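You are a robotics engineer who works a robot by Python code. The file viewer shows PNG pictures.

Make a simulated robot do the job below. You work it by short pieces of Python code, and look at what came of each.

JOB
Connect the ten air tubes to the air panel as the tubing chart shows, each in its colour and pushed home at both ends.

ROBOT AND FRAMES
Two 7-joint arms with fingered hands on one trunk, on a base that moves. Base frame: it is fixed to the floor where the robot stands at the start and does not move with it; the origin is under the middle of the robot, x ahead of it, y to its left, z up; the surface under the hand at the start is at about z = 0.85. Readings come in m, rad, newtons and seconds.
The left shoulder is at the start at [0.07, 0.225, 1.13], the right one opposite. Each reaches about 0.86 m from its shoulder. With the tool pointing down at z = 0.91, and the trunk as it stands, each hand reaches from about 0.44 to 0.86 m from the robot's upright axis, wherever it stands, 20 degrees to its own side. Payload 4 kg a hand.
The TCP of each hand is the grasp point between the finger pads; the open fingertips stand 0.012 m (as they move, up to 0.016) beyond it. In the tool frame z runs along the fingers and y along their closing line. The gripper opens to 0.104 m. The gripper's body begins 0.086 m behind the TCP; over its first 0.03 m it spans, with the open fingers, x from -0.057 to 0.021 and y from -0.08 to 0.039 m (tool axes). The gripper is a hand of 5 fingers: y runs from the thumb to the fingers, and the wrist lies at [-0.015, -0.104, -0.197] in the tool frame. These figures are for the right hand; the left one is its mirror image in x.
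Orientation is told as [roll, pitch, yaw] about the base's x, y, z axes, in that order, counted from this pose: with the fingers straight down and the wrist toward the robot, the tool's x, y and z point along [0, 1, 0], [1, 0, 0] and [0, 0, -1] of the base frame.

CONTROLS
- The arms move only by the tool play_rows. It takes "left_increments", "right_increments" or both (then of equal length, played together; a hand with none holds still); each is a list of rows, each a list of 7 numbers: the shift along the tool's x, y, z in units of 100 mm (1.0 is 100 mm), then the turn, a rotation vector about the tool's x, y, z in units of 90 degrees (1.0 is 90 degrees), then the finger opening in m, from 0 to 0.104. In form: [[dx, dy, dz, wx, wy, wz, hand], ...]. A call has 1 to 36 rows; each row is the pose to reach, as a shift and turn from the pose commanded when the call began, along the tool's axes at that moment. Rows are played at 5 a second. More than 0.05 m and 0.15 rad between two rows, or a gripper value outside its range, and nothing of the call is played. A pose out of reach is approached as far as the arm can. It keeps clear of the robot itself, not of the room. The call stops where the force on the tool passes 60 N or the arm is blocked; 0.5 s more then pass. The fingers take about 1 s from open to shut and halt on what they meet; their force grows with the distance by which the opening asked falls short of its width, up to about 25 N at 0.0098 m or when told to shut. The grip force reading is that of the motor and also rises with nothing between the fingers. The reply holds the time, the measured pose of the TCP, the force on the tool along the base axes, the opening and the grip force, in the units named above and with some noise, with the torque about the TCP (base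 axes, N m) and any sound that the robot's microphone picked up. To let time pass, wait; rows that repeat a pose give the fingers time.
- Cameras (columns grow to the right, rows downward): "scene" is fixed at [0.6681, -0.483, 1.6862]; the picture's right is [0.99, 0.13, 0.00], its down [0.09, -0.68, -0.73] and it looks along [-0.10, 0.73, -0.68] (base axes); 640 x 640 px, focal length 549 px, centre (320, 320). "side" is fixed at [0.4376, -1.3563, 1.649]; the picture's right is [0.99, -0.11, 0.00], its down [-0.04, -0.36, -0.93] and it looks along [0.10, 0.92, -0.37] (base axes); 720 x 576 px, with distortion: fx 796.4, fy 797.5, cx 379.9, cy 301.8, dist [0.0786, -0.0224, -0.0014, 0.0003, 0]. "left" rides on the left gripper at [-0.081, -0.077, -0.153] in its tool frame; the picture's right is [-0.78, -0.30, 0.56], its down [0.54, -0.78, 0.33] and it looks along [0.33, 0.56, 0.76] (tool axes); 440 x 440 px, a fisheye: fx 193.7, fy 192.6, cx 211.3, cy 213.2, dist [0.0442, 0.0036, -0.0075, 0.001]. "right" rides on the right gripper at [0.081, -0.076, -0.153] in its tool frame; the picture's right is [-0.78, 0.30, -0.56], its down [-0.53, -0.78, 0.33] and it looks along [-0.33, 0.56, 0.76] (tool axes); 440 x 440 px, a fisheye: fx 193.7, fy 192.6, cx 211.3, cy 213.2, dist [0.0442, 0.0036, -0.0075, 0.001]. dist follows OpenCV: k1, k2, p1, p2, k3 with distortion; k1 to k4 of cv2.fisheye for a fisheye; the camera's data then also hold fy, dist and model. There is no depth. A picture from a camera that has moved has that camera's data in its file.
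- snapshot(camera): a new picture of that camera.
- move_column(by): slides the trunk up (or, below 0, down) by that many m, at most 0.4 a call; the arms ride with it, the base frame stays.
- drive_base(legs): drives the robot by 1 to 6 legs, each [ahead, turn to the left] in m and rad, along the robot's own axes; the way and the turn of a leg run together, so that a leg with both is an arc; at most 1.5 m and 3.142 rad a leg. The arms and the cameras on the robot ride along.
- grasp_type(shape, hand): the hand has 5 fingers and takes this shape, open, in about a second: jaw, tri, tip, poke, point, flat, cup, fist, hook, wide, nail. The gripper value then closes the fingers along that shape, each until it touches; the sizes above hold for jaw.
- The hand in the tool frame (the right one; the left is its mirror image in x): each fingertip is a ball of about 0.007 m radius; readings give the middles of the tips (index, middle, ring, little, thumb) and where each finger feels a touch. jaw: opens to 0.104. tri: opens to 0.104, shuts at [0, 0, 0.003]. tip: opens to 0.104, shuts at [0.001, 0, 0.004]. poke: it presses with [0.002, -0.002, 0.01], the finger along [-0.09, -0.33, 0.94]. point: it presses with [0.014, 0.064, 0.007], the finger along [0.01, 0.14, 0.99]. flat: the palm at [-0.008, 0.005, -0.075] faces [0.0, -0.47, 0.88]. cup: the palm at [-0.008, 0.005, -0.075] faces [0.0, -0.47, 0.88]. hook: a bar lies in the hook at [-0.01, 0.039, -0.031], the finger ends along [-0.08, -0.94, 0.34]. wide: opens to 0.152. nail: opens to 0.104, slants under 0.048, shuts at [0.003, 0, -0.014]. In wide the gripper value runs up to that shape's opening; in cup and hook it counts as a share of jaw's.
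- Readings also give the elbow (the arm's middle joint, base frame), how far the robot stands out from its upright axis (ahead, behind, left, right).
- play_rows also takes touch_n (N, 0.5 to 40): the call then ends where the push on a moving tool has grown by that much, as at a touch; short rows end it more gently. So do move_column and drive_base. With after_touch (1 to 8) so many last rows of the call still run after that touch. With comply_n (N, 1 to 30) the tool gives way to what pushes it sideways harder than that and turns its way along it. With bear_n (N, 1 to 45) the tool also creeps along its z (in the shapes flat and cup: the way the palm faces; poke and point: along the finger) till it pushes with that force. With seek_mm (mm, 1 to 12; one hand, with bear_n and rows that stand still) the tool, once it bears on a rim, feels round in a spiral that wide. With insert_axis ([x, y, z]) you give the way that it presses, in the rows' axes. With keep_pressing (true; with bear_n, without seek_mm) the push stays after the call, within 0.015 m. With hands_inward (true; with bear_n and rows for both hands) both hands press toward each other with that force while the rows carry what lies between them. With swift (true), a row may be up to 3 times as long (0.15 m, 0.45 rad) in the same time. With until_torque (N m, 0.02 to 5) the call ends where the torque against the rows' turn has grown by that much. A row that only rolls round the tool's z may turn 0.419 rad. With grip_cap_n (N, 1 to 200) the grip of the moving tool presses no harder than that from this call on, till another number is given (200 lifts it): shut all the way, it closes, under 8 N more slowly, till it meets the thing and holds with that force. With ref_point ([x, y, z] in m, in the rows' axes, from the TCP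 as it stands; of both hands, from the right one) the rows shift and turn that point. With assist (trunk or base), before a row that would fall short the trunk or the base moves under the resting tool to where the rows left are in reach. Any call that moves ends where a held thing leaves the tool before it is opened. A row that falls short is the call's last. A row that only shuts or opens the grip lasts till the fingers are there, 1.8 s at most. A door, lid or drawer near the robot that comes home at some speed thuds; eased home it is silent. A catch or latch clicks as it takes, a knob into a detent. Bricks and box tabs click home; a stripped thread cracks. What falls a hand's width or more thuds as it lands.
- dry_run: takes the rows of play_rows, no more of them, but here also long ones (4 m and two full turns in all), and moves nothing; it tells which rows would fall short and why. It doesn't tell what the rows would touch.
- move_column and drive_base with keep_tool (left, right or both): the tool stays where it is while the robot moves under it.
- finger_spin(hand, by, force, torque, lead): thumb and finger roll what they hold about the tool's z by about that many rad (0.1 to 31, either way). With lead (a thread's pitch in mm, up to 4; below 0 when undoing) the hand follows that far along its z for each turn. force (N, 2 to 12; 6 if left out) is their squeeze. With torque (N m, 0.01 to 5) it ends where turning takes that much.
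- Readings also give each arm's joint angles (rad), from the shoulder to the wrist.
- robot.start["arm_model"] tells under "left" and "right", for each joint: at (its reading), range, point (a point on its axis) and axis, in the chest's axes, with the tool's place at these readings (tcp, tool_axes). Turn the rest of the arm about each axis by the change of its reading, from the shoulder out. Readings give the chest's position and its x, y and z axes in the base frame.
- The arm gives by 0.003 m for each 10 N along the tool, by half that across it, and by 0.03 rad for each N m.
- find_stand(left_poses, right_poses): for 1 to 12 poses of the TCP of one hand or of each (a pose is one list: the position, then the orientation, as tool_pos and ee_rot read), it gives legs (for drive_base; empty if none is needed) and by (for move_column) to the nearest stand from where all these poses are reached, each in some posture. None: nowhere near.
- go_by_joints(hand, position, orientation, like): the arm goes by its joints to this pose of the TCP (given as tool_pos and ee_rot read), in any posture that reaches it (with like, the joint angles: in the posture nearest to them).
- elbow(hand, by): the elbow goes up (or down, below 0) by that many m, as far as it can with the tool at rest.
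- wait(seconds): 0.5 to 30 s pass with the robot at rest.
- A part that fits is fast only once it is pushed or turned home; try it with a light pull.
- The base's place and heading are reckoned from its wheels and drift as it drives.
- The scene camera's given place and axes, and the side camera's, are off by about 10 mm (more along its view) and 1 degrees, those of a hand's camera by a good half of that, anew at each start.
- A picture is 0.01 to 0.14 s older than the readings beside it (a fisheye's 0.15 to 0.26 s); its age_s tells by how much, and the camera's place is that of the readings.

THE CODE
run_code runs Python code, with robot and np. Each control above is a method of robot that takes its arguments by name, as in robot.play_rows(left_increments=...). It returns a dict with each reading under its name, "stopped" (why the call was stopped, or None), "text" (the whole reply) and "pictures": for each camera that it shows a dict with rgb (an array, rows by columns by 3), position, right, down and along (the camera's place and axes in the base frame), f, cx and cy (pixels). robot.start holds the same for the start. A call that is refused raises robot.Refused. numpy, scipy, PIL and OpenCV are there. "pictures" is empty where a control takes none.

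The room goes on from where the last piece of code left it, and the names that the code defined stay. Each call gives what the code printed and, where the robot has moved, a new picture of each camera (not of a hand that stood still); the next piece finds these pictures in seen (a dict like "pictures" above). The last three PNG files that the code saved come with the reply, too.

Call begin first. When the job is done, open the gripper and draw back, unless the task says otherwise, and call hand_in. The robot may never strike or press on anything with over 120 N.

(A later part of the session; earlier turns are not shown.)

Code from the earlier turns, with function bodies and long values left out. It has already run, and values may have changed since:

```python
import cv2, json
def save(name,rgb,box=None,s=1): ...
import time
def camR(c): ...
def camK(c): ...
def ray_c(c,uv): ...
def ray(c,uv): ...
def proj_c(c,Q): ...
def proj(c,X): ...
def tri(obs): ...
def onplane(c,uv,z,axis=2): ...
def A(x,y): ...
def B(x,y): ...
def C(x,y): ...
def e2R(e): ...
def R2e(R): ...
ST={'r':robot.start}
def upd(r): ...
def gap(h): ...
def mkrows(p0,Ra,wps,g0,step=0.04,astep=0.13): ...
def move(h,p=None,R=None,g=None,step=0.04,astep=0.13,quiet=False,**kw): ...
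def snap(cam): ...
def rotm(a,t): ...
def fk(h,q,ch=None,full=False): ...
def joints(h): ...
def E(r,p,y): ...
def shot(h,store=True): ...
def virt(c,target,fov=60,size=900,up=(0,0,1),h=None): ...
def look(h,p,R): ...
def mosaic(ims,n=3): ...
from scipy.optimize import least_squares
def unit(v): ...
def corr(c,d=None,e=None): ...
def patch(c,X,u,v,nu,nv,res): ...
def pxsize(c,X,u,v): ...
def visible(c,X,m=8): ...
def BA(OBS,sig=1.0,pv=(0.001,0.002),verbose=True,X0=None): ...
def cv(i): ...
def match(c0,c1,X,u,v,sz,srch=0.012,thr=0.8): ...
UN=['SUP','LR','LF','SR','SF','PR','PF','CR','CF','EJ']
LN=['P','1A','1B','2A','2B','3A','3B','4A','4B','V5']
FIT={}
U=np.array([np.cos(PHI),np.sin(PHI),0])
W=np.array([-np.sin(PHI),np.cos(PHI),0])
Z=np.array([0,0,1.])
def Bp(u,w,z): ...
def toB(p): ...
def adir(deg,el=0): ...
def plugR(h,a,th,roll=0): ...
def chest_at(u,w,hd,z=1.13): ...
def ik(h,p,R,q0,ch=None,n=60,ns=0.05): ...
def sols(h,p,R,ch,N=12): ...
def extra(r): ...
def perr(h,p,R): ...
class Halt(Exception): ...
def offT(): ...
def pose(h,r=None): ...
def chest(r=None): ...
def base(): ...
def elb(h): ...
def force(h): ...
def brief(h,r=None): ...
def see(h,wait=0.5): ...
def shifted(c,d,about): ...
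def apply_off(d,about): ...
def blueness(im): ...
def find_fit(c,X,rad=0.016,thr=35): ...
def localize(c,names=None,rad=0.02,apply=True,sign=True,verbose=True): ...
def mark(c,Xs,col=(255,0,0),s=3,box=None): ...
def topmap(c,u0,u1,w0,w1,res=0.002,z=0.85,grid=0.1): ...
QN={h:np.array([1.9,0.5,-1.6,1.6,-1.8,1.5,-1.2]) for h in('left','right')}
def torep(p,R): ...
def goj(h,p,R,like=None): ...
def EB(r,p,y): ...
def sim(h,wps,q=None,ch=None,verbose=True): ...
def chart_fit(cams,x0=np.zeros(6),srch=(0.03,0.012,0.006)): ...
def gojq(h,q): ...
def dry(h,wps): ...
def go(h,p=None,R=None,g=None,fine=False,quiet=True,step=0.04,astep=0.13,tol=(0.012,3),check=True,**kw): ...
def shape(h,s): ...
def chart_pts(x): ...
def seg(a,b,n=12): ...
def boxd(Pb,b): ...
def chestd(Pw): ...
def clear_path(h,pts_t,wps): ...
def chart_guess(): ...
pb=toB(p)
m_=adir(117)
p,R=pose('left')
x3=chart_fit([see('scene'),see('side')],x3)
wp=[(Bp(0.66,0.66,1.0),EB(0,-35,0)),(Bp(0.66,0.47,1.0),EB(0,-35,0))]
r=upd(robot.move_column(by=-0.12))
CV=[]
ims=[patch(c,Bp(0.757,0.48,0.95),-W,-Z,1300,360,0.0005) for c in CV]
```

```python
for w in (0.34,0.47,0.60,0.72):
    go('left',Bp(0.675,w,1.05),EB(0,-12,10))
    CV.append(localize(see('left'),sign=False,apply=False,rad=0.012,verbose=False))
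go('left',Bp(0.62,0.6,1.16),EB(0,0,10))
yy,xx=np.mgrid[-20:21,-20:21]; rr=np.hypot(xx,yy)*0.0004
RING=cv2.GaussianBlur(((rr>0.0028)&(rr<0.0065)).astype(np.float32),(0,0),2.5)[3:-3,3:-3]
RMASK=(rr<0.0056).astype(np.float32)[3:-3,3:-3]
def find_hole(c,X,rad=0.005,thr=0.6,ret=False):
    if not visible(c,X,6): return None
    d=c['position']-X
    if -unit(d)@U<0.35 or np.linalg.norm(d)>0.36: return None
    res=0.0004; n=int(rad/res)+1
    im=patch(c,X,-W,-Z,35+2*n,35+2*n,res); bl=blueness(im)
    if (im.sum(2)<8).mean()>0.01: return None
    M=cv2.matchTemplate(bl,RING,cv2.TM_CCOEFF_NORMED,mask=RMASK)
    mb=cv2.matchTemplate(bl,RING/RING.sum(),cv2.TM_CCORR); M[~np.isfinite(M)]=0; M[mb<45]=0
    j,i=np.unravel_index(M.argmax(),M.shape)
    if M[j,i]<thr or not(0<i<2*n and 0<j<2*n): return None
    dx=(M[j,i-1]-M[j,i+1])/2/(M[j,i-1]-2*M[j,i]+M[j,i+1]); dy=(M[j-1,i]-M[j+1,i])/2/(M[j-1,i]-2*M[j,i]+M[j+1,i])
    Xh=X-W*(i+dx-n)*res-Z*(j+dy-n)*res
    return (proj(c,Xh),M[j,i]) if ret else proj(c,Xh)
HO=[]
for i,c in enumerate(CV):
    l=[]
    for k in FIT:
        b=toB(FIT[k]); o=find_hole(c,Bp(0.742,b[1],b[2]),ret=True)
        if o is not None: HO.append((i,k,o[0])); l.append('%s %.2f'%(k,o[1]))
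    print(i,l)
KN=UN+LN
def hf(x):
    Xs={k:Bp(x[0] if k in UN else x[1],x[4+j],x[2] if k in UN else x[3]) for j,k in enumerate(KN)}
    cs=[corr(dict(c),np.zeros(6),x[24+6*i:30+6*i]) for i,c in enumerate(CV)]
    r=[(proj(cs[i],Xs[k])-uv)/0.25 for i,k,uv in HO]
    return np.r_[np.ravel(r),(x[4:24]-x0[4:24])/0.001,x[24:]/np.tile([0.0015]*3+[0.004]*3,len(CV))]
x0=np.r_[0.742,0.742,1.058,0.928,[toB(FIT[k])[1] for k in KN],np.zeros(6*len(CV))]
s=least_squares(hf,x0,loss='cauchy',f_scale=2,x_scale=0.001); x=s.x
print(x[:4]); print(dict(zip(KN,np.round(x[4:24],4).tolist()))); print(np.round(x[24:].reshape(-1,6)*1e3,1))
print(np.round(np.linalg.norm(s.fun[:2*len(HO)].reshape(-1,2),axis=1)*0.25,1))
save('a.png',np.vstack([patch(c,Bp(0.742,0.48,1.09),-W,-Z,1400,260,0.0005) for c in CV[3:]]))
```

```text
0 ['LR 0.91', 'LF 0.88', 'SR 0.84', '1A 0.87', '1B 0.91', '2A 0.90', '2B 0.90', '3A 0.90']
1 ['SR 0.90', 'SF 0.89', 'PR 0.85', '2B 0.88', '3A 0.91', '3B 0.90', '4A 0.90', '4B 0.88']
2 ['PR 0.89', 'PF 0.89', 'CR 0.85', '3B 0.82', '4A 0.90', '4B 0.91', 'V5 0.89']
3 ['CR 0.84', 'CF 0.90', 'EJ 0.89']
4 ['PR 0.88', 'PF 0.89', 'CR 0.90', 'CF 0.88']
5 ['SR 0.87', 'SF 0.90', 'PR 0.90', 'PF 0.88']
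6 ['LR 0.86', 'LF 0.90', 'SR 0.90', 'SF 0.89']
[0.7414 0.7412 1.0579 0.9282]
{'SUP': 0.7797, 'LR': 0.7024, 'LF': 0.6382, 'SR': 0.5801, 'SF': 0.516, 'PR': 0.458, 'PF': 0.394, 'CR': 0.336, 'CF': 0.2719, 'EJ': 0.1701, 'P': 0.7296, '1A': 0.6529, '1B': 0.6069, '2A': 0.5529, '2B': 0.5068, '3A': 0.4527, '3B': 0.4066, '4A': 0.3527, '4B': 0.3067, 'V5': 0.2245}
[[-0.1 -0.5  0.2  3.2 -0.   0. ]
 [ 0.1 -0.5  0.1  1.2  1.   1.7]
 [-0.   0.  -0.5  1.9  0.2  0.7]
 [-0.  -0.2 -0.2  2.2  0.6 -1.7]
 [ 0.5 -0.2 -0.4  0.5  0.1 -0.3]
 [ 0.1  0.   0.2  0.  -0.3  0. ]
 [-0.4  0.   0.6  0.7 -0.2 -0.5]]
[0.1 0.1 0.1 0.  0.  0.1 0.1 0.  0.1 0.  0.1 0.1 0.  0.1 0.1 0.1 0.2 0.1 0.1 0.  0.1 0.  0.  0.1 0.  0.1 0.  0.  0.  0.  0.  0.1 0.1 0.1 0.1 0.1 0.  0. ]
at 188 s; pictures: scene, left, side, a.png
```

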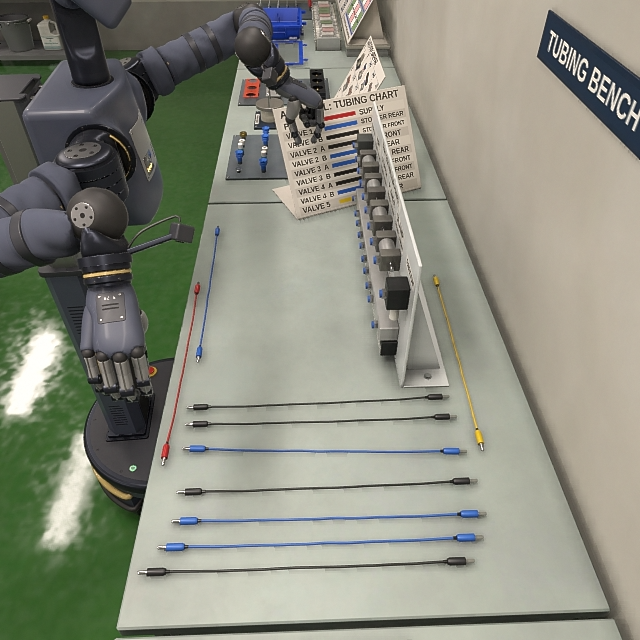

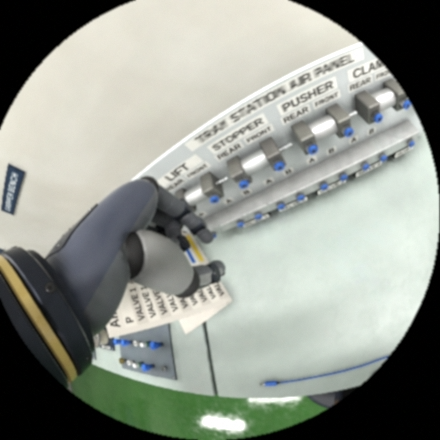

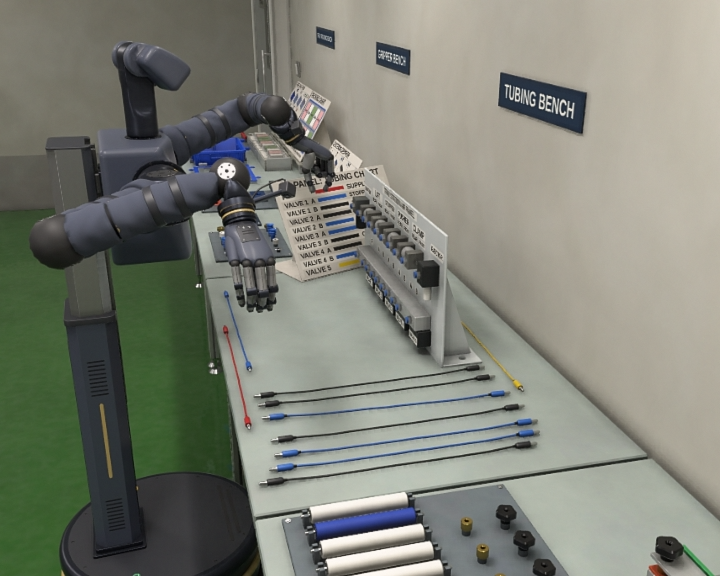

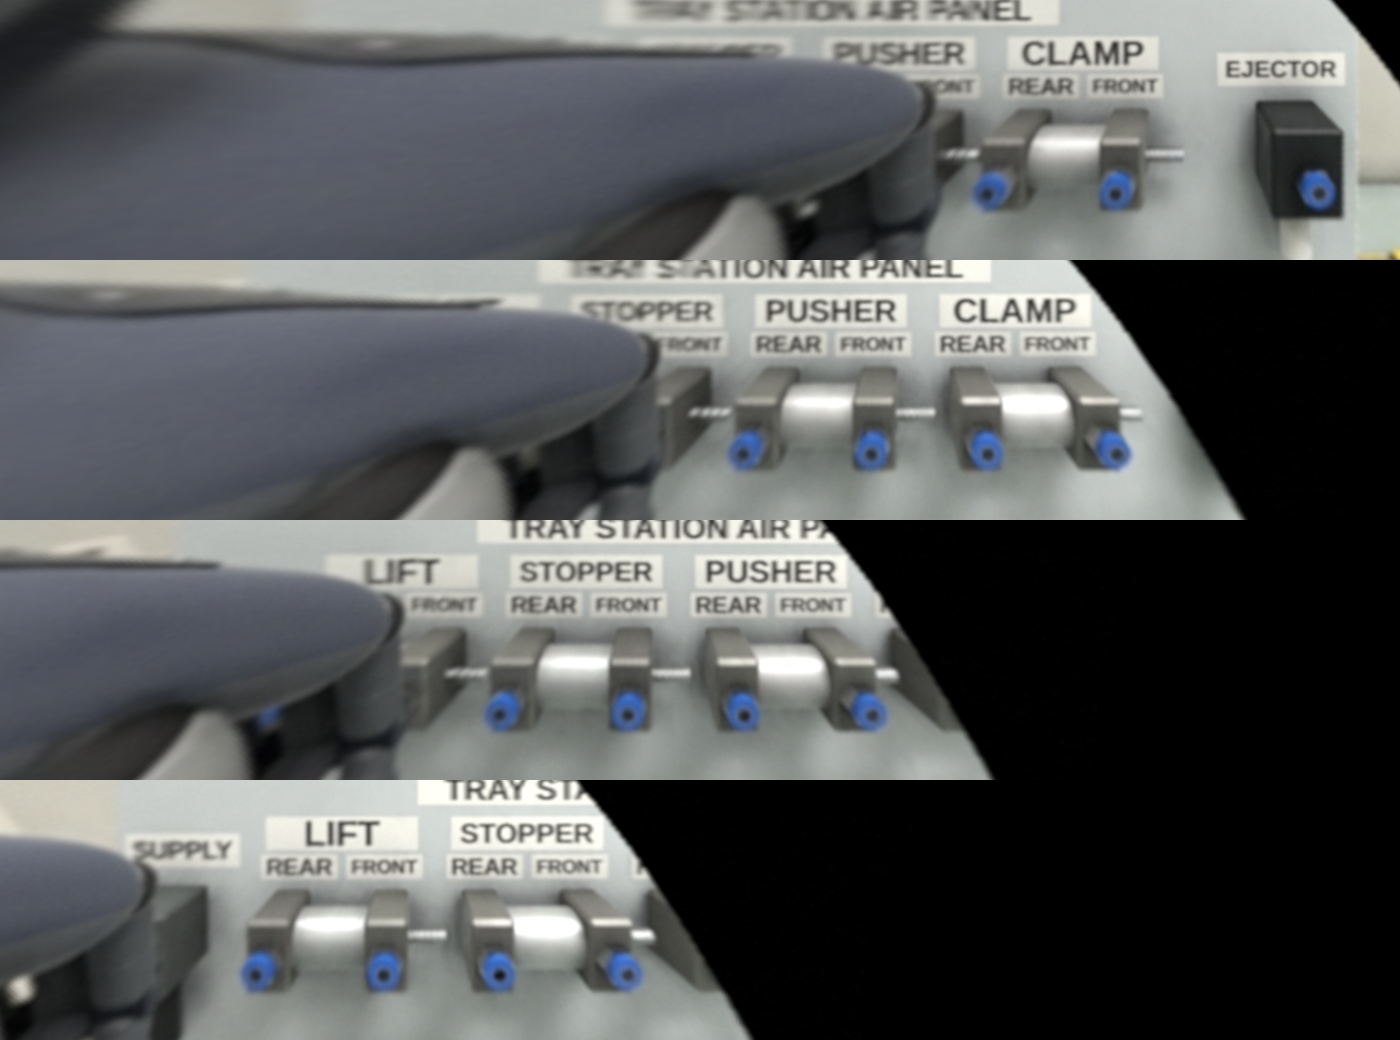

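```python
HW=dict(zip(KN,x[4:24])); HW['SUP']=0.780; HW['P']=0.730
HOLE={k:Bp(0.7413,HW[k],1.058 if k in UN else 0.9281) for k in KN}
for k in KN: FIT[k]=HOLE[k]+U*0.004
HS=np.array([[0.003,0.035,-0.03,0.012],[0.008,0.035,-0.075,0.014],[0,-0.03,-0.02,0.011],[0.004,-0.04,-0.07,0.02],[-0.025,0.03,-0.04,0.012],[-0.042,0.02,-0.055,0.012],[-0.04,0.015,-0.09,0.018],
  [-0.017,-0.02,-0.10,0.036],[-0.015,-0.06,-0.14,0.044],[-0.015,-0.104,-0.197,0.05],[0.086,-0.084,-0.165,0.028]])
def spheres(h,q,ch):
    p,R,pp,ax=fk(h,q,ch,True); hs=HS.copy()
    if h=='left': hs[:,0]*=-1
    el=pp[3]; wr=pp[5]; sh=pp[1]
    C_=np.vstack([p+hs[:,:3]@R.T,np.linspace(el,wr,6),np.linspace(sh,el,5)[1:]])
    return C_,np.r_[hs[:,3],0.062,[0.052]*5,[0.058]*4]
CHART_NOW={'x':x3.copy()}
def chart_cloud():
    Pc=chart_pts(CHART_NOW['x']); a=np.linspace(0,1,15)[:,None,None]; b=np.linspace(0,1,10)[None,:,None]
    return np.vstack([((Pc[0]*(1-a)+Pc[1]*a)*(1-b)+(Pc[3]*(1-a)+Pc[2]*a)*b).reshape(-1,3),((Pc[0]*(1-a)+Pc[1]*a)*(1-b)+(Pc[5]*(1-a)+Pc[4]*a)*b).reshape(-1,3)])
CC={'c':chart_cloud()}
BOX={'panel':(0.795,0.805,0.12,0.815,0.85,1.16),'foot':(0.795,0.9,0.12,0.815,0.85,0.856),'gusset':(0.8,0.86,0.16,0.79,0.85,1.03),'upper':(0.755,0.8,0.15,0.805,1.04,1.085),'ufit':(0.741,0.76,0.16,0.79,1.05,1.066),'manif':(0.755,0.8,0.2,0.76,0.87,0.945),'wall':(1.04,2,-2,3,0,3),
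 'plate':(0.36,0.61,0.985,1.35,0.85,0.9),'nchart':(0.715,0.92,1.125,1.55,0.85,1.12),'table':(0.328,1.04,-2,3,0.76,0.849),'rollers':(0.36,1.0,-0.9,-0.34,0.85,0.93)}
def clearance(h,q,ch,split=False):
    C_,r=spheres(h,q,ch); Pb=toB(C_); d={k:boxd(Pb,b)-r for k,b in BOX.items()}
    d['chart']=np.linalg.norm(C_[:,None]-CC['c'][None],axis=2).min(1)-r
    t,Q=ch; d['body']=boxd((C_-t)@Q,(-0.05,0.175,-0.14,0.14,-0.165,0.125))-r; d['body'][-4:]=9
    k1=min(d,key=lambda k:d[k][:7].min()); k2=min(d,key=lambda k:d[k][7:].min())
    return (round(float(d[k1][:7].min()),3),k1,round(float(d[k2][7:].min()),3),k2,int(d[k2][7:].argmin()+7))
def ev(h,p,R,ch,q0=None):
    q,e,mg,pp=ik(h,p,R,QN[h] if q0 is None else q0,ch,n=40)
    return q,e,mg,clearance(h,q,ch)
def scan(h,p,R,w,us=(-0.2,-0.1,0,0.1,0.18),hds=(-45,-25,0,25,45),zs=(1.1,1.22,1.34),top_n=4,label=''):
    out=[]
    for u in us:
        for hd in hds:
            for z in zs:
                q,e,mg,cl=ev(h,p,R,chest_at(u,w,hd,z))
                if e<1.5e-3 and q[5]>0 and q[4]<0: out.append((min(mg,0.45)+min(cl[2],0.04)*10+min(q[3]-0.7,0.3),u,hd,z,round(mg,2),cl,np.round(q,1)))
    out.sort(key=lambda o:-o[0]); print(label,len(out),'ok;',[(o[1],o[2],o[3]) for o in out if o[4]>0.2 and o[5][2]>0.015 and o[6][3]>0.7])
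    for o in out[:top_n]: print('    ',o[1:])
t=time.time()
for k in('P','2A','4A','V5'):
    scan('left',HOLE[k]-U*0.014,plugR('left',U,40),0.25,top_n=1,label='L ins '+k)
for k in('SUP','SF','EJ'):
    scan('left',HOLE[k]-U*0.014,plugR('left',U,40),0.25,top_n=1,label='L ins '+k)
for nm,pp_,a in[('bn',(0.376,0.228),-90),('rn',(0.346,-0.02),-90),('k1n',(0.40,0.083),180),('k7n',(0.368,-0.231),180),('tail',(0.42,0.3),-130),('tail',(0.42,-0.05),-130)]:
    scan('left',Bp(*pp_,0.86),plugR('left',adir(a),35),0.25,top_n=1,label='L pick '+nm)
print(time.time()-t)
```

```text
L ins P 39 ok; [(-0.1, -45, 1.1), (-0.1, -45, 1.22), (-0.1, -25, 1.1), (0, 0, 1.1), (0.1, 25, 1.1), (0.18, 25, 1.1), (0.18, 45, 1.1), (0.1, -25, 1.1), (0.1, 25, 1.22), (0, -25, 1.1), (0.18, 45, 1.22), (0, -45, 1.1), (-0.1, -25, 1.22), (0, 0, 1.22), (0.1, 0, 1.1), (0.18, 0, 1.1), (0, -45, 1.22), (0.18, -25, 1.1), (0, -25, 1.22), (0.18, 25, 1.22), (0, 0, 1.34), (0.1, 25, 1.34), (0.18, 45, 1.34)]
     (-0.1, -45, 1.1, np.float64(0.63), (0.03, 'manif', 0.041, 'ufit', 10), array([ 1. ,  1.9, -1.4,  1.2, -2.2,  0.9, -0.8]))
L ins 2A 45 ok; [(-0.1, -25, 1.1), (0, -45, 1.1), (0, 0, 1.1), (0, 0, 1.22), (0.1, 25, 1.1), (0.18, 25, 1.1), (0.1, 25, 1.22), (0.18, 25, 1.22), (-0.1, -45, 1.1), (-0.1, -25, 1.22), (-0.2, -45, 1.1), (0.1, 0, 1.1), (-0.1, -45, 1.22), (0.1, 0, 1.22), (0, -25, 1.1), (-0.1, -45, 1.34), (0, 0, 1.34), (0, -45, 1.22), (0.18, 0, 1.22), (-0.1, -25, 1.34), (0.1, 25, 1.34), (0, -25, 1.22), (0.18, 25, 1.34), (0.18, 0, 1.1), (0.1, 0, 1.34), (-0.2, -45, 1.22), (0.1, -45, 1.22), (0.18, 45, 1.1), (0, -25, 1.34)]
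     (-0.1, -25, 1.1, np.float64(0.46), (0.03, 'manif', 0.041, 'ufit', 10), array([ 1.7,  1.1, -1.8,  1.3, -2.4,  1.4, -0.6]))
L ins 4A 36 ok; [(-0.1, -45, 1.34), (-0.1, -25, 1.22), (0, -25, 1.34), (-0.1, -45, 1.22), (-0.1, -25, 1.1), (0, 0, 1.1), (0.1, 0, 1.34), (0.1, 0, 1.22), (0, 0, 1.22), (0, -25, 1.22), (-0.2, -45, 1.1), (0, -45, 1.34), (0.1, 0, 1.1), (0.1, -25, 1.34), (0.18, 0, 1.1), (0.18, 0, 1.34), (0.18, 0, 1.22), (0.1, -45, 1.34), (-0.1, -45, 1.1), (0, -45, 1.22), (0, -25, 1.1), (0.18, -25, 1.34), (0.1, -25, 1.22)]
     (-0.1, -45, 1.34, np.float64(0.45), (0.03, 'manif', 0.041, 'ufit', 10), array([ 1.2,  1. , -1.9,  1.1, -2.4,  1.3,  0. ]))
L ins V5 31 ok; [(-0.1, -45, 1.22), (0, -45, 1.34), (0, -25, 1.34), (0, -25, 1.22), (0.1, -25, 1.34), (-0.1, -45, 1.34), (-0.1, -45, 1.1), (0, -25, 1.1), (0.1, -45, 1.34), (0.18, -25, 1.34), (0.1, -25, 1.22), (0.18, -25, 1.22), (0, -45, 1.22), (0.18, -25, 1.1), (0.1, -25, 1.1)]
     (-0.1, -45, 1.22, np.float64(0.43), (0.03, 'manif', 0.044, 'ufit', 10), array([ 1.5,  0.8, -2. ,  1.2, -2.2,  1.6, -0.1]))
L ins SUP 41 ok; [(-0.1, -45, 1.22), (0, -25, 1.1), (0, 0, 1.1), (0, 0, 1.22), (0.1, -25, 1.1), (0.1, -25, 1.22), (0.1, 0, 1.1), (0.1, 25, 1.1), (0.1, 25, 1.22), (0.18, 25, 1.1), (0.18, 25, 1.22), (0.18, 45, 1.1), (0.18, 45, 1.22), (0, -25, 1.22), (0.18, 0, 1.1), (0.18, 45, 1.34), (-0.1, -45, 1.1), (0.1, 25, 1.34), (0, 0, 1.34), (-0.1, -25, 1.22), (0.1, 0, 1.22), (0, -45, 1.22), (-0.1, -45, 1.34), (0, -45, 1.34), (0.18, 0, 1.22), (0.18, -25, 1.22), (-0.1, -25, 1.1), (0, -25, 1.34), (0, -45, 1.1), (0.18, -25, 1.1), (0.18, 25, 1.34), (-0.1, -25, 1.34), (0.1, 0, 1.34)]
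     (-0.1, -45, 1.22, np.float64(0.69), (0.017, 'ufit', 0.072, 'ufit', 7), array([ 1.1,  1.9, -1.4,  1. , -2.1,  0.8, -1. ]))
L ins SF 47 ok; [(-0.1, -25, 1.22), (0, -45, 1.22), (0, 0, 1.1), (0, 0, 1.22), (0, 0, 1.34), (0.18, 25, 1.1), (0.18, 25, 1.22), (0.1, 0, 1.34), (0.18, 25, 1.34), (-0.1, -25, 1.34), (-0.2, -45, 1.22), (0.1, 25, 1.1), (0.1, 25, 1.22), (-0.1, -25, 1.1), (-0.1, -45, 1.22), (0, -45, 1.1), (0.1, 25, 1.34), (-0.1, -45, 1.34), (0.1, 0, 1.22), (0, -45, 1.34), (-0.2, -45, 1.1), (0, -25, 1.34), (0.18, 0, 1.34), (0.1, 0, 1.1), (0, -25, 1.22), (-0.2, -45, 1.34), (0.1, -45, 1.34), (0.18, 0, 1.22), (-0.1, -45, 1.1), (0.1, -25, 1.34), (0.1, -45, 1.1), (0.18, 0, 1.1)]
     (-0.1, -25, 1.22, np.float64(0.5), (0.016, 'ufit', 0.072, 'ufit', 7), array([ 1.7,  1. , -1.9,  1.3, -2.4,  1.5, -0.5]))
L ins EJ 27 ok; [(-0.1, -45, 1.34), (0, -25, 1.34), (-0.1, -45, 1.22), (0, -25, 1.22), (0.1, -25, 1.34), (0, -45, 1.34), (0.18, -25, 1.34), (0.18, -25, 1.22), (0.1, -25, 1.22)]
     (-0.1, -45, 1.34, np.float64(0.42), (0.023, 'ufit', 0.072, 'ufit', 7), array([ 1.5,  0.7, -2. ,  1. , -2.2,  1.6, -0.1]))
L pick bn 29 ok; [(-0.2, 0, 1.1), (-0.1, 25, 1.1), (-0.2, 25, 1.1), (-0.2, -25, 1.1), (-0.2, 25, 1.22), (-0.1, 0, 1.1), (0, 25, 1.1), (0, 45, 1.1), (-0.2, 0, 1.22), (-0.1, 25, 1.22), (0, 45, 1.22)]
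     (-0.2, 0, 1.1, np.float64(0.49), (0.016, 'table', 0.047, 'table', 7), array([ 1.3,  0.6, -1.5,  1.8, -2.4,  0.9, -1.5]))
L pick rn 25 ok; [(0, -25, 1.1), (-0.2, -25, 1.1), (-0.1, -25, 1.1), (-0.2, 0, 1.1), (-0.1, 0, 1.1), (-0.2, -45, 1.1), (-0.1, -45, 1.1)]
     (0, -25, 1.1, np.float64(0.37), (0.017, 'table', 0.047, 'table', 7), array([ 1.8,  0. , -2. ,  2.1, -2.4,  1.4, -0.1]))
L pick k1n 9 ok; [(0.18, -45, 1.34), (0.18, -25, 1.22), (0.18, -25, 1.1)]
     (0.18, -45, 1.34, np.float64(0.55), (0.016, 'table', 0.047, 'table', 7), array([ 0.8,  0.9, -1.8,  1.9, -2.3,  0.2, -2.5]))
L pick k7n 4 ok; [(0.18, -45, 1.1), (0.18, -45, 1.22), (0.1, -45, 1.1)]
     (0.18, -45, 1.1, np.float64(0.54), (0.016, 'table', 0.046, 'ufit', 11), array([ 1.4,  0.1, -1.6,  1.5, -1.6,  0.7, -2.5]))
L pick tail 22 ok; [(0.1, 0, 1.34), (0.1, -25, 1.34), (0.18, 0, 1.34), (0.18, 25, 1.34), (0.1, 25, 1.1), (0, -25, 1.22), (0, 0, 1.1), (0.1, 0, 1.22), (0.18, -25, 1.34), (0.18, 25, 1.22), (0.18, 45, 1.1)]
     (0.1, 0, 1.34, np.float64(0.6), (0.016, 'table', 0.047, 'table', 7), array([ 0.9,  0.8, -1.8,  1.9, -2.2,  0.2, -2.4]))
L pick tail 31 ok; [(-0.2, -45, 1.1), (-0.2, -45, 1.22), (-0.1, -45, 1.1), (-0.1, -45, 1.22), (-0.1, -45, 1.34), (-0.1, -25, 1.1), (-0.1, -25, 1.22), (-0.1, -25, 1.34), (0, -25, 1.1), (-0.2, -25, 1.1), (0, -45, 1.1), (0, -25, 1.22), (0.1, -25, 1.1), (0.1, 0, 1.22), (0, 0, 1.1), (0.1, 0, 1.1), (0, -25, 1.34), (0, 0, 1.22), (0.1, 0, 1.34), (0.18, -25, 1.1)]
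     (-0.2, -45, 1.1, np.float64(0.71), (0.016, 'table', 0.047, 'table', 7), array([ 1.3,  1. , -1.5,  1.5, -1.7,  0.6, -2.3]))
21.910621404647827
at 188 s; pictures: none, as the robot has not moved
```

```python
def rel(p,e):
    t,Q=chest(); return t+Q@np.array(p,float),Q@E(*e)
def drive_check(legs):
    u,w,hd=base(); z=chest()[0][2]; worst=(9,None)
    for d,a in legs:
        for s in np.linspace(0,1,10):
            uu=u+s*d*np.cos(np.radians(hd)); ww=w+s*d*np.sin(np.radians(hd)); ch=chest_at(uu,ww,hd+s*np.degrees(a),z)
            for h in('left','right'):
                C_,r=spheres(h,joints(h),ch); Pb=toB(C_)
                dd={k:(boxd(Pb,b)-r).min() for k,b in BOX.items()}; dd['chart']=(np.linalg.norm(C_[:,None]-CC['c'][None],axis=2).min(1)-r).min()
                k=min(dd,key=dd.get)
                if dd[k]<worst[0]: worst=(round(float(dd[k]),3),h,k)
            for leg in[(0.37,0.83),(0.37,-0.28)]:
                dl=np.hypot(uu-leg[0],ww-leg[1])-0.3
                if dl<worst[0]: worst=(round(dl,3),'base','leg')
        u,w,hd=uu,ww,hd+np.degrees(a)
    return worst
def drive(legs,margin=0.03):
    wst=drive_check(legs)
    if wst[0]<margin: raise Halt('drive clearance %s'%(wst,))
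    r=upd(robot.drive_base(legs=[[float(d),float(a)] for d,a in legs])); print('base',np.round(base(),3),r['stopped'] or '',wst)
    if r['stopped']: raise Halt(r['stopped'])
def wrap(a): return (a+180)%360-180
def turn_to(hd,**k):
    a=wrap(hd-base()[2])
    if abs(a)>1.5: drive([(0,np.radians(a))],**k)
def drive_to(u,w,hd,**k):
    b=base(); d=np.hypot(u-b[0],w-b[1])
    if d>0.015:
        an=np.degrees(np.arctan2(w-b[1],u-b[0]))
        if abs(wrap(an))>90: an=wrap(an+180); d=-d
        turn_to(an,**k); drive([(d,0)],**k)
    turn_to(hd,**k)
def column(z):
    d=z-chest()[0][2]
    if abs(d)>0.01:
        r=upd(robot.move_column(by=float(d)))
        if r['stopped']: raise Halt(r['stopped'])
go('left',*rel((0.44,0.2,0.1),(0,0,0)),quiet=False)
go('right',*rel((0.33,-0.36,0.08),(0,0,-40)),quiet=False)
drive_to(-0.12,0.22,-10)
cL=localize(see('left'),rad=0.028); cR=localize(see('right'),apply=False); print(base())
```

```text
l B [0.5783 0.7569 1.3298] F [-0.3  0.8 -0.3] gap 0.0199 gf 0.0 elb [0.37 1.01 1.37] q [ 2.2  0.9 -1.3  1.9 -1.5  1.8 -2.1]
r B [0.5082 0.1909 1.3091] F [ 0.1 -0.2  0.1] gap 0.0295 gf 0.1 elb [0.18 0.05 1.43] q [ 0.4  2.3  0.3  2.2 -1.2  1.6 -1.9]
base [ 0.15   0.533 49.095]  (np.float64(0.071), 'base', 'leg')
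base [-0.114  0.226 49.152]  (np.float64(0.07), 'base', 'leg')
base [-0.115  0.225 -8.659]  (np.float64(0.4), 'base', 'leg')
localize n 17 inl 17 med px 0.17 shift mm [ -2.4 -12.1  -0.3] deg -0.29
Traceback (most recent call last):
  File "code39", line 43, in <module>
    cL=localize(see('left'),rad=0.028); cR=localize(see('right'),apply=False); print(base())
                                           ~~~~~~~~^^^^^^^^^^^^^^^^^^^^^^^^^^
  File "code20", line 64, in localize
    s=least_squares(f,d,loss='cauchy',f_scale=6 if rnd==0 else 2,x_scale=0.001); d=s.x
  File "code20", line 63, in <lambda>
    f=lambda d:np.r_[(proj(shifted(c,d,about),Xs)-uvs).ravel()/0.3,d/[0.03,0.03,0.03,0.001]]
                      ~~~~^^^^^^^^^^^^^^^^^^^^^^^
  File "code2", line 43, in proj
    return uv[0] if X.ndim==1 else uv
           ~~^^^
IndexError: index 0 is out of bounds for axis 0 with size 0
at 202 s; pictures: scene, right, left, side
```

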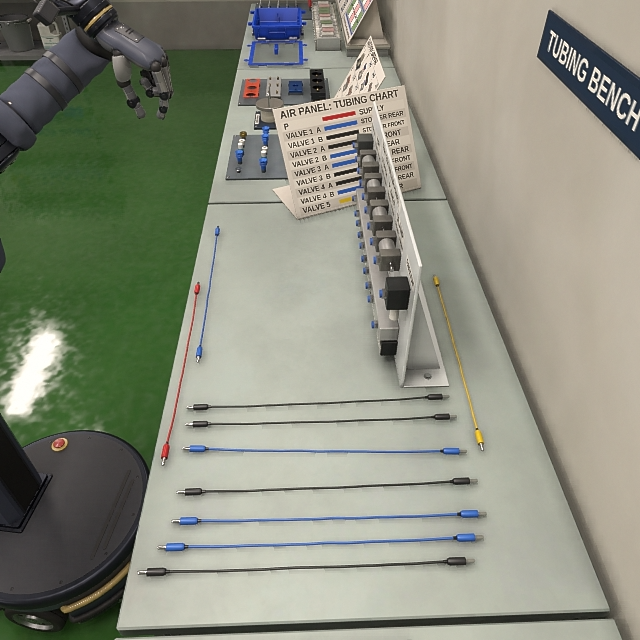

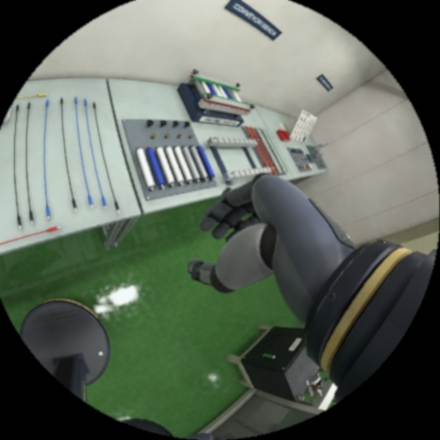

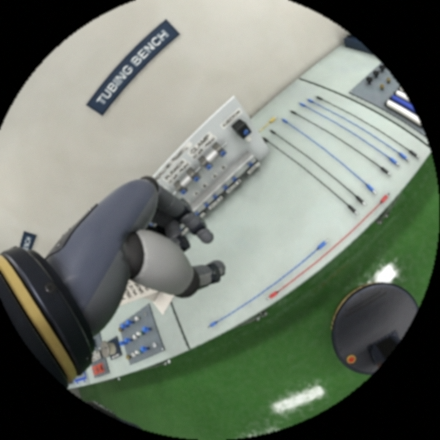

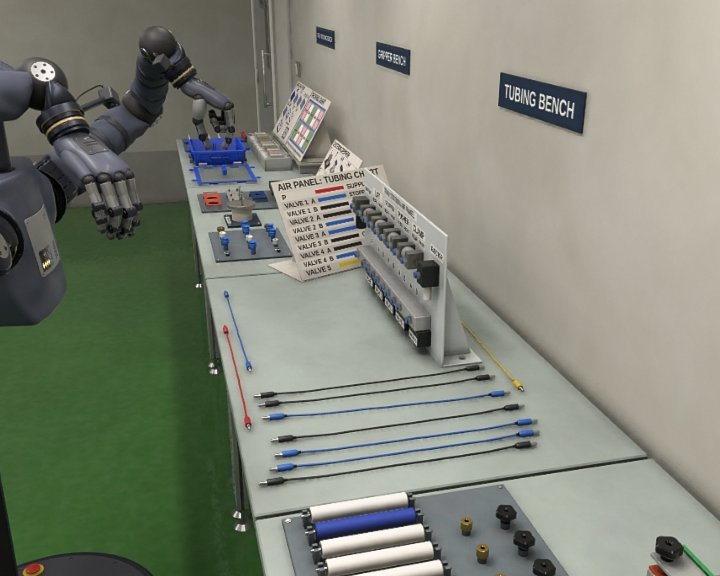

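```python
print(base()); column(1.12)
Rp=plugR('left',adir(-90),38)
wp=[(Bp(0.376,0.27,1.0),Rp),(Bp(0.376,0.24,0.90),Rp),(Bp(0.376,0.228,0.857),Rp)]
ok,q=sim('left',wp); print(clearance('left',q,chest()),dry('left',wp))
go('left',*wp[0],g=0.03); go('left',*wp[1],fine=True,quiet=False)
c=see('left'); sS=see('scene')
def plugmap(c,X,a,res=0.0002,nu=500,nv=250):
    return patch(c,X,a,np.cross(a,Z),nu,nv,res)
X=Bp(0.376,0.228,0.855)
save('a.png',np.vstack([plugmap(c,X,-W),plugmap(sS,X,-W)]),s=1.5)
```

```text
[-0.1174  0.2143 -8.9493]
[0.38 0.27 1.  ] err 0.000 margin 0.18 q [ 1.5  1.2 -1.4  2.3 -2.1  1.  -1.4] elb [0.18 0.7  1.12] wr [0.27 0.4  1.15]
[0.38 0.24 0.9 ] err 0.000 margin 0.18 q [ 1.1  1.  -1.3  2.3 -2.5  1.  -1.3] elb [0.19 0.67 1.04] wr [0.27 0.37 1.05]
[0.38 0.23 0.86] err 0.000 margin 0.23 q [ 0.9  1.  -1.2  2.2 -2.6  1.  -1.4] elb [0.18 0.66 0.99] wr [0.27 0.36 1.  ]
(0.012, 'table', 0.04, 'table', 7) every row is in reach
l B [0.3777 0.2419 0.9007] F [ 0.7 -0.2 -0.3] gap 0.0286 gf 0.0 elb [0.2  0.67 1.08] q [ 1.3  1.1 -1.6  2.3 -2.5  0.9 -1.2]
at 210 s; pictures: scene, right, left, side, a.png
```

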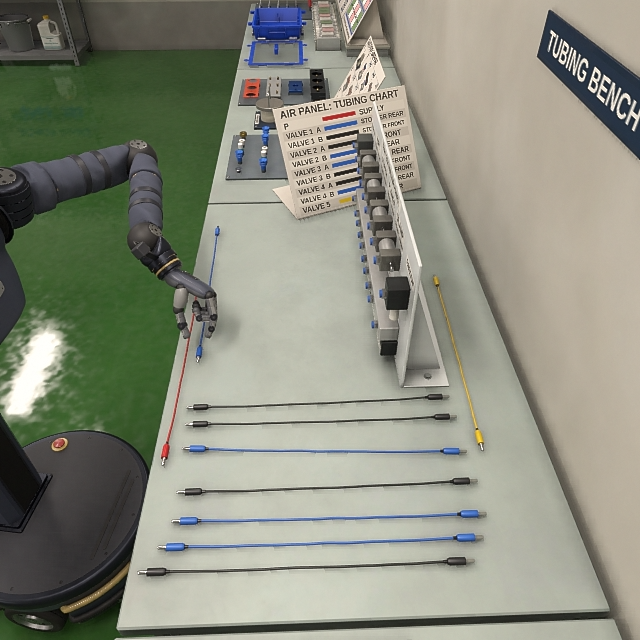

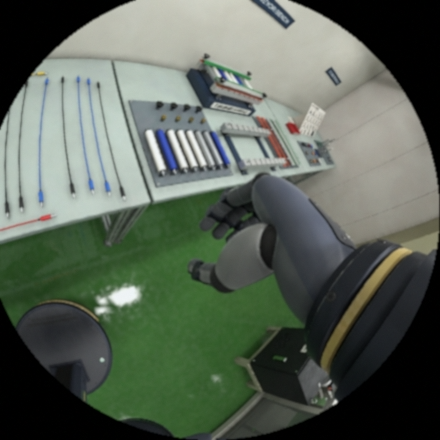

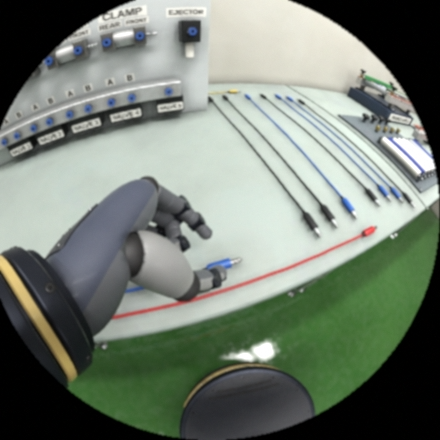

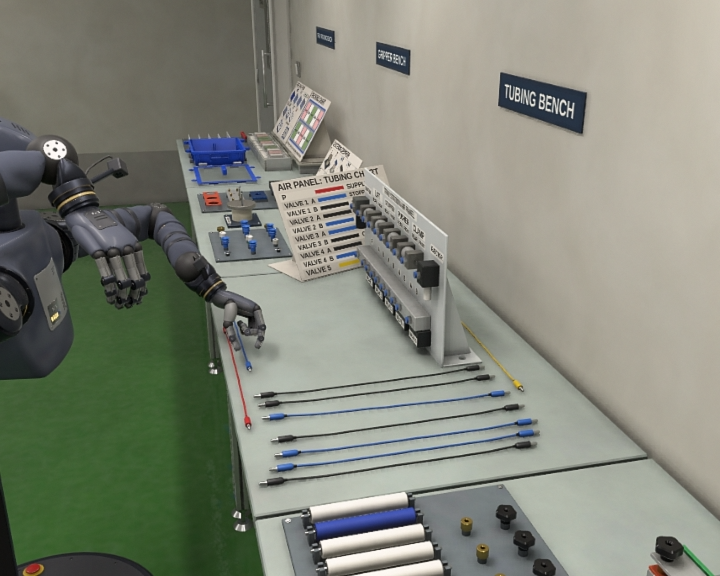

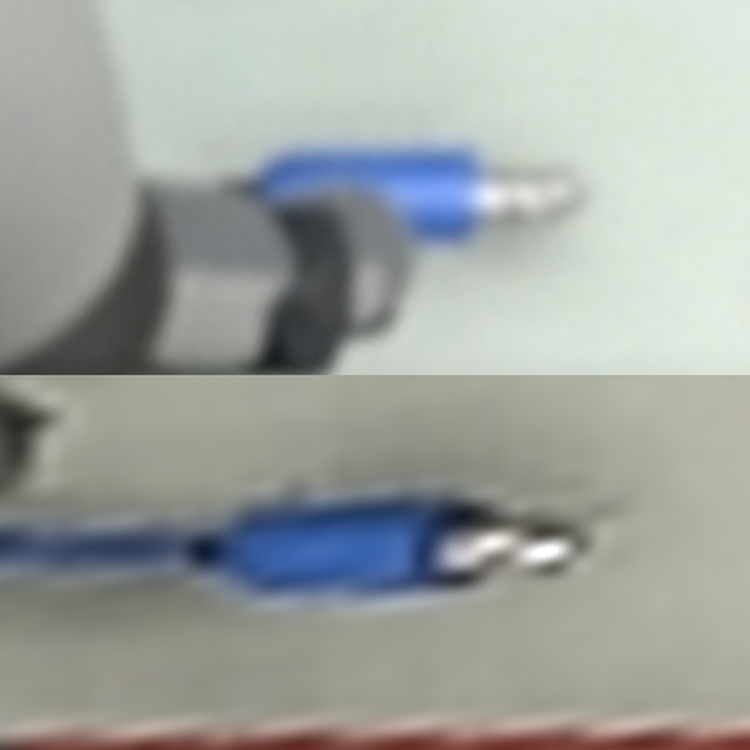

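```python
MT=np.array([0,0,0.0033])
def tcp_for(M,R): return M-R@MT
Xs=Bp(0.3752,0.229,0.855)
go('left',tcp_for(Xs+Z*0.015,Rp),Rp,g=0.026,fine=True,quiet=False)
r=move('left',tcp_for(Xs-Z*0.004,Rp),Rp,step=0.001,touch_n=2.0); print(ST['r']['left_fingertips'])
upd(robot.wait(seconds=0.5)); brief('left')
p,R=pose('left'); print('tips B',toB(p+np.array(ST['r']['left_fingertips'])@R.T))
c=see('left',0)
save('a.png',np.vstack([plugmap(c,X,-W),plugmap(see('scene'),X,-W)]),s=1.5)
```

```text
l B [0.3758 0.2314 0.8712] F [ 0.3 -0.6  0.4] gap 0.0263 gf 0.0 elb [0.2  0.67 1.06] q [ 1.2  1.  -1.6  2.3 -2.7  0.9 -1.2]
l B [0.3746 0.23   0.8614] F [1.4 0.8 0.2] gap 0.0276 gf 0.0 elb [0.21 0.67 1.06] q [ 1.3  1.  -1.6  2.3 -2.7  0.8 -1.1] left_touch: [-, -, -, -, [0.0053, -0.023, 0.0125]] stopped in row 12 (left hand): the force on the tool changed by as much as was asked; the commanded pose now lies on the row's line, as far along as the tool got
[[-0.0013, 0.02, 0.0042], [0.0089, -0.0034, -0.0473], [0.0249, -0.0063, -0.0548], [0.0358, -0.0073, -0.0609], [-0.0003, -0.0207, 0.003]]
l B [0.3746 0.2297 0.8615] F [ 0.8 -0.9  1.1] gap 0.0279 gf 0.0 elb [0.21 0.67 1.06] q [ 1.3  1.  -1.6  2.3 -2.7  0.8 -1.1] left_touch: [-, -, -, -, [0.0049, -0.0226, 0.0108]]
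tips B [[0.3945 0.2261 0.8589]
 [0.3714 0.266  0.8932]
 [0.3686 0.2832 0.8892]
 [0.3676 0.2955 0.8873]
 [0.3541 0.2277 0.8598]]
at 216 s; pictures: scene, left, side, a.png
```

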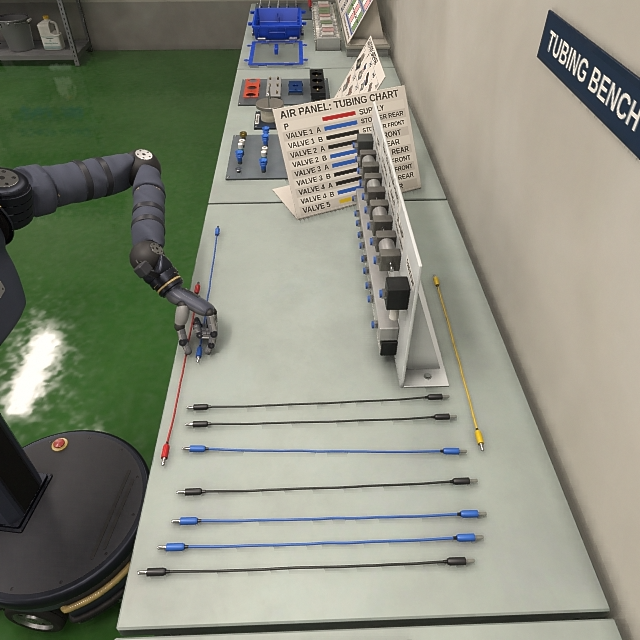

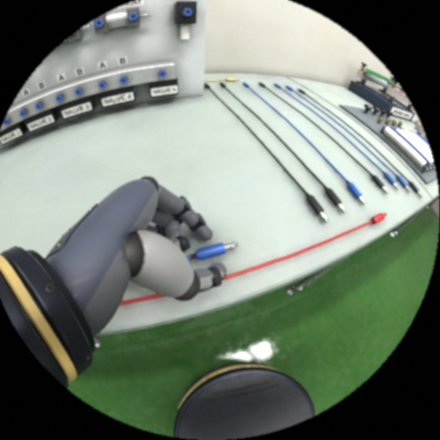

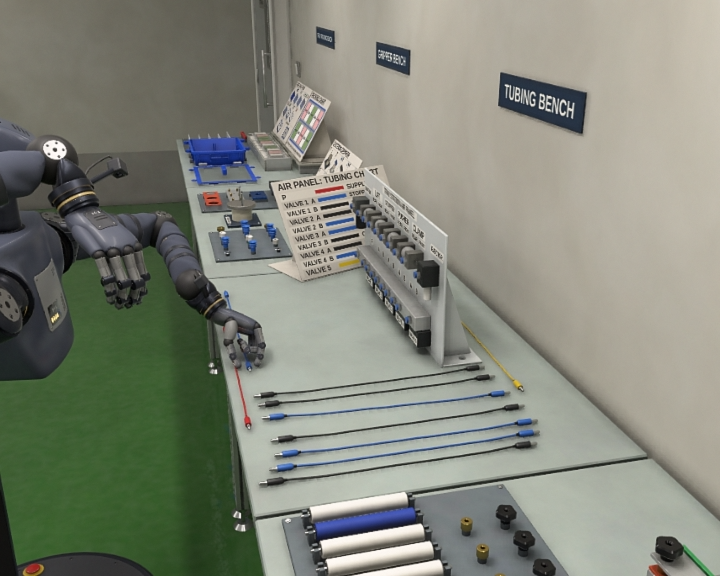

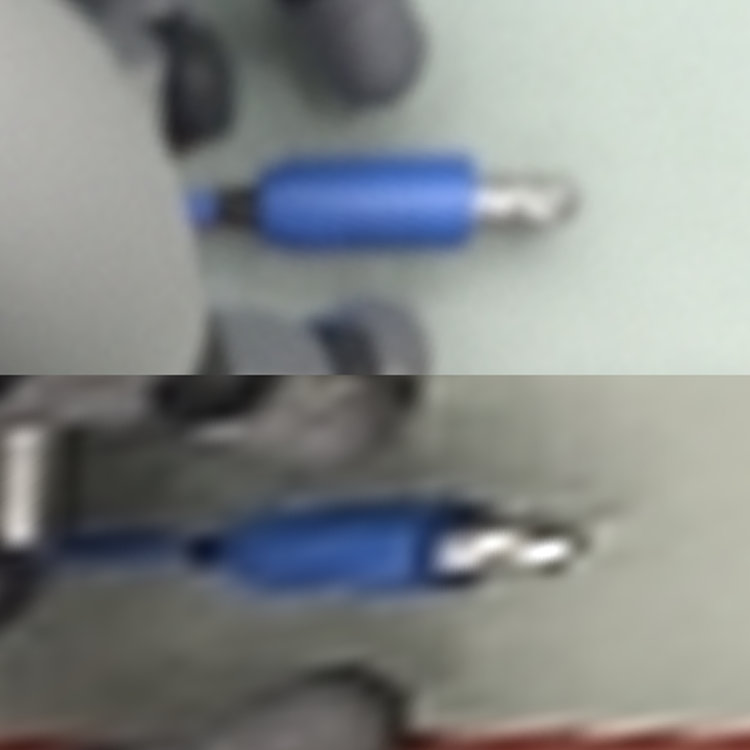

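```python
go('left',g=0.0); upd(robot.wait(seconds=0.5)); brief('left'); print(ST['r']['left_fingertips'])
c1=see('left',0)
p,R=pose('left'); go('left',p+Z*0.03,step=0.006); upd(robot.wait(seconds=0.5)); brief('left'); print(ST['r']['left_fingertips'])
c2=see('left',0); sS=see('scene'); sD=see('side')
def held_views(c,a_t,others=()):
    p,R=c['tp'],c['tR']; M=p+R@MT; a=R@a_t
    ims=[patch(c,M,a,R[:,1]*(-1),400,200,0.0002)]
    for o in others:
        z=unit(M-o['position']); ims.append(patch(o,M,unit(np.cross(z,Z)),np.cross(z,unit(np.cross(z,Z))),400,200,0.0003))
    return ims
aT=Rp.T@adir(-90)
save('a.png',np.vstack([np.hstack([held_views(c1,aT)[0],held_views(c2,aT)[0]]),np.hstack(held_views(c2,aT,[sS,sD])[1:])]),s=1.5)
```

```text
l B [0.3741 0.2307 0.8637] F [ 0.3 -0.1  1.5] gap 0.0048 gf 10.4 elb [0.21 0.66 1.06] q [ 1.3  1.  -1.6  2.3 -2.7  0.9 -1.1] left_touch: [[-0.0014, 0.0035, 0.0051], -, -, -, [-0.0002, -0.0054, 0.0046]]
[[-0.0027, 0.0072, 0.0033], [0.0089, -0.0044, -0.0502], [0.0248, -0.0072, -0.057], [0.036, -0.0078, -0.0636], [-0.0014, -0.01, 0.0032]]
l B [0.3739 0.2304 0.8928] F [-0.   0.1 -0.2] gap 0.0051 gf 11.0 elb [0.21 0.67 1.07] q [ 1.3  1.  -1.6  2.3 -2.6  0.9 -1.2] left_touch: [[-0.0001, 0.0042, 0.0032], -, -, -, [0.0014, -0.0046, 0.0038]]
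[[-0.0018, 0.0081, 0.004], [0.0075, -0.0027, -0.0589], [0.0254, -0.005, -0.0657], [0.0366, -0.0044, -0.0712], [-0.0006, -0.01, 0.0033]]
at 220 s; pictures: scene, left, side, a.png
```

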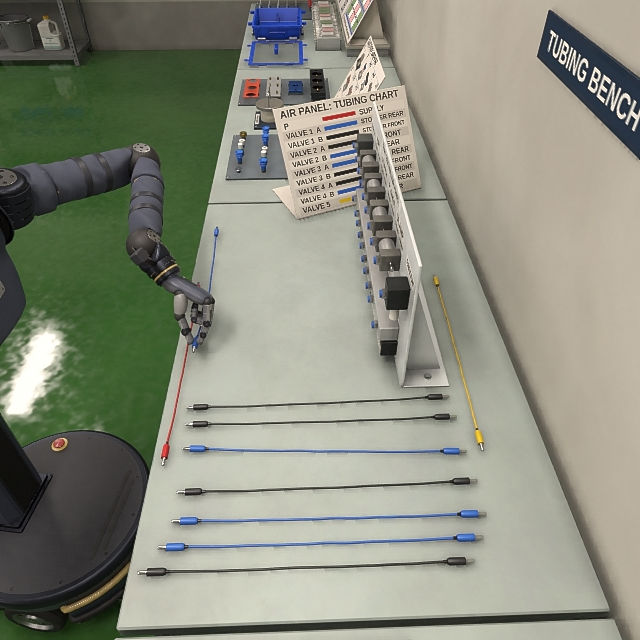

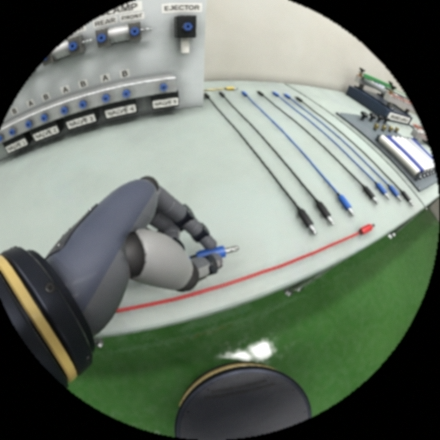

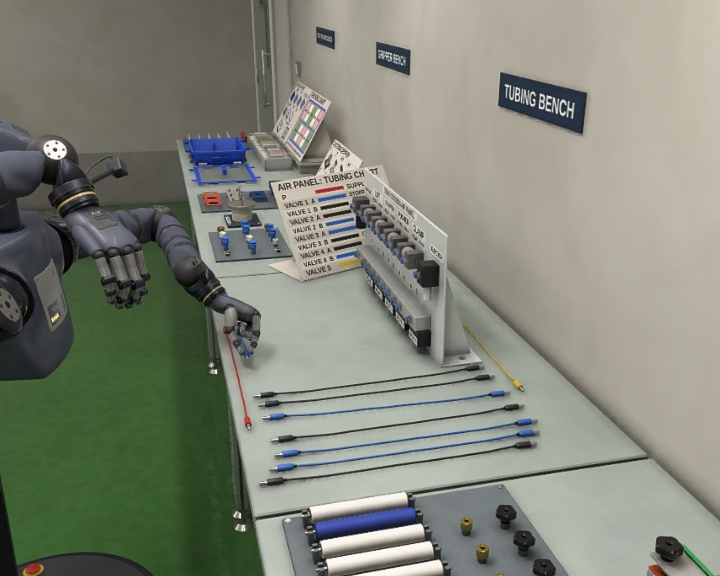

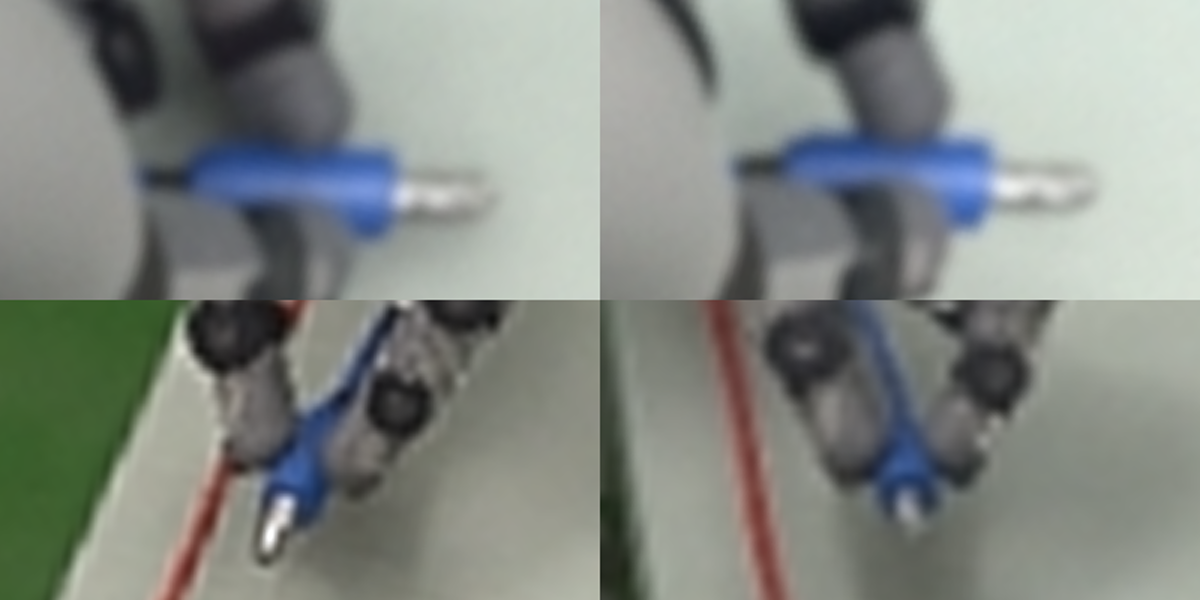

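```python
wp=[(Bp(0.40,0.30,1.08),Rp),(Bp(0.44,0.45,1.25),plugR('left',adir(-60),38)),(Bp(0.46,0.58,1.37),plugR('left',adir(-30),38))]
sim('left',wp); print(dry('left',wp))
for p,R in wp: go('left',p,R,step=0.02,astep=0.07)
upd(robot.wait(seconds=1.0)); brief('left')
c2=see('left',0)
save('a.png',held_views(c2,aT)[0],s=1.5)
```

```text
[0.4  0.3  1.08] err 0.000 margin 0.20 q [ 1.6  1.2 -1.2  2.2 -1.8  1.1 -1.7] elb [0.17 0.7  1.13] wr [0.3  0.43 1.23]
[0.44 0.45 1.25] err 0.000 margin 0.36 q [ 2.1  1.2 -1.3  1.9 -1.7  1.6 -1.6] elb [0.15 0.71 1.19] wr [0.28 0.51 1.4 ]
[0.46 0.58 1.37] err 0.000 margin 0.18 q [ 2.5  1.  -1.6  1.4 -1.9  1.8 -1.6] elb [0.14 0.68 1.27] wr [0.29 0.56 1.52]
every row is in reach
l B [0.4572 0.5842 1.3694] F [-0.2  0.1 -0.2] gap 0.0044 gf 11.2 elb [0.16 0.67 1.26] q [ 2.3  1.  -1.3  1.4 -2.   1.9 -1.6] left_touch: [[-0.0005, 0.0044, 0.0057], -, -, -, [0.0005, -0.0047, 0.0054]]
at 229 s; pictures: scene, left, side, a.png
```

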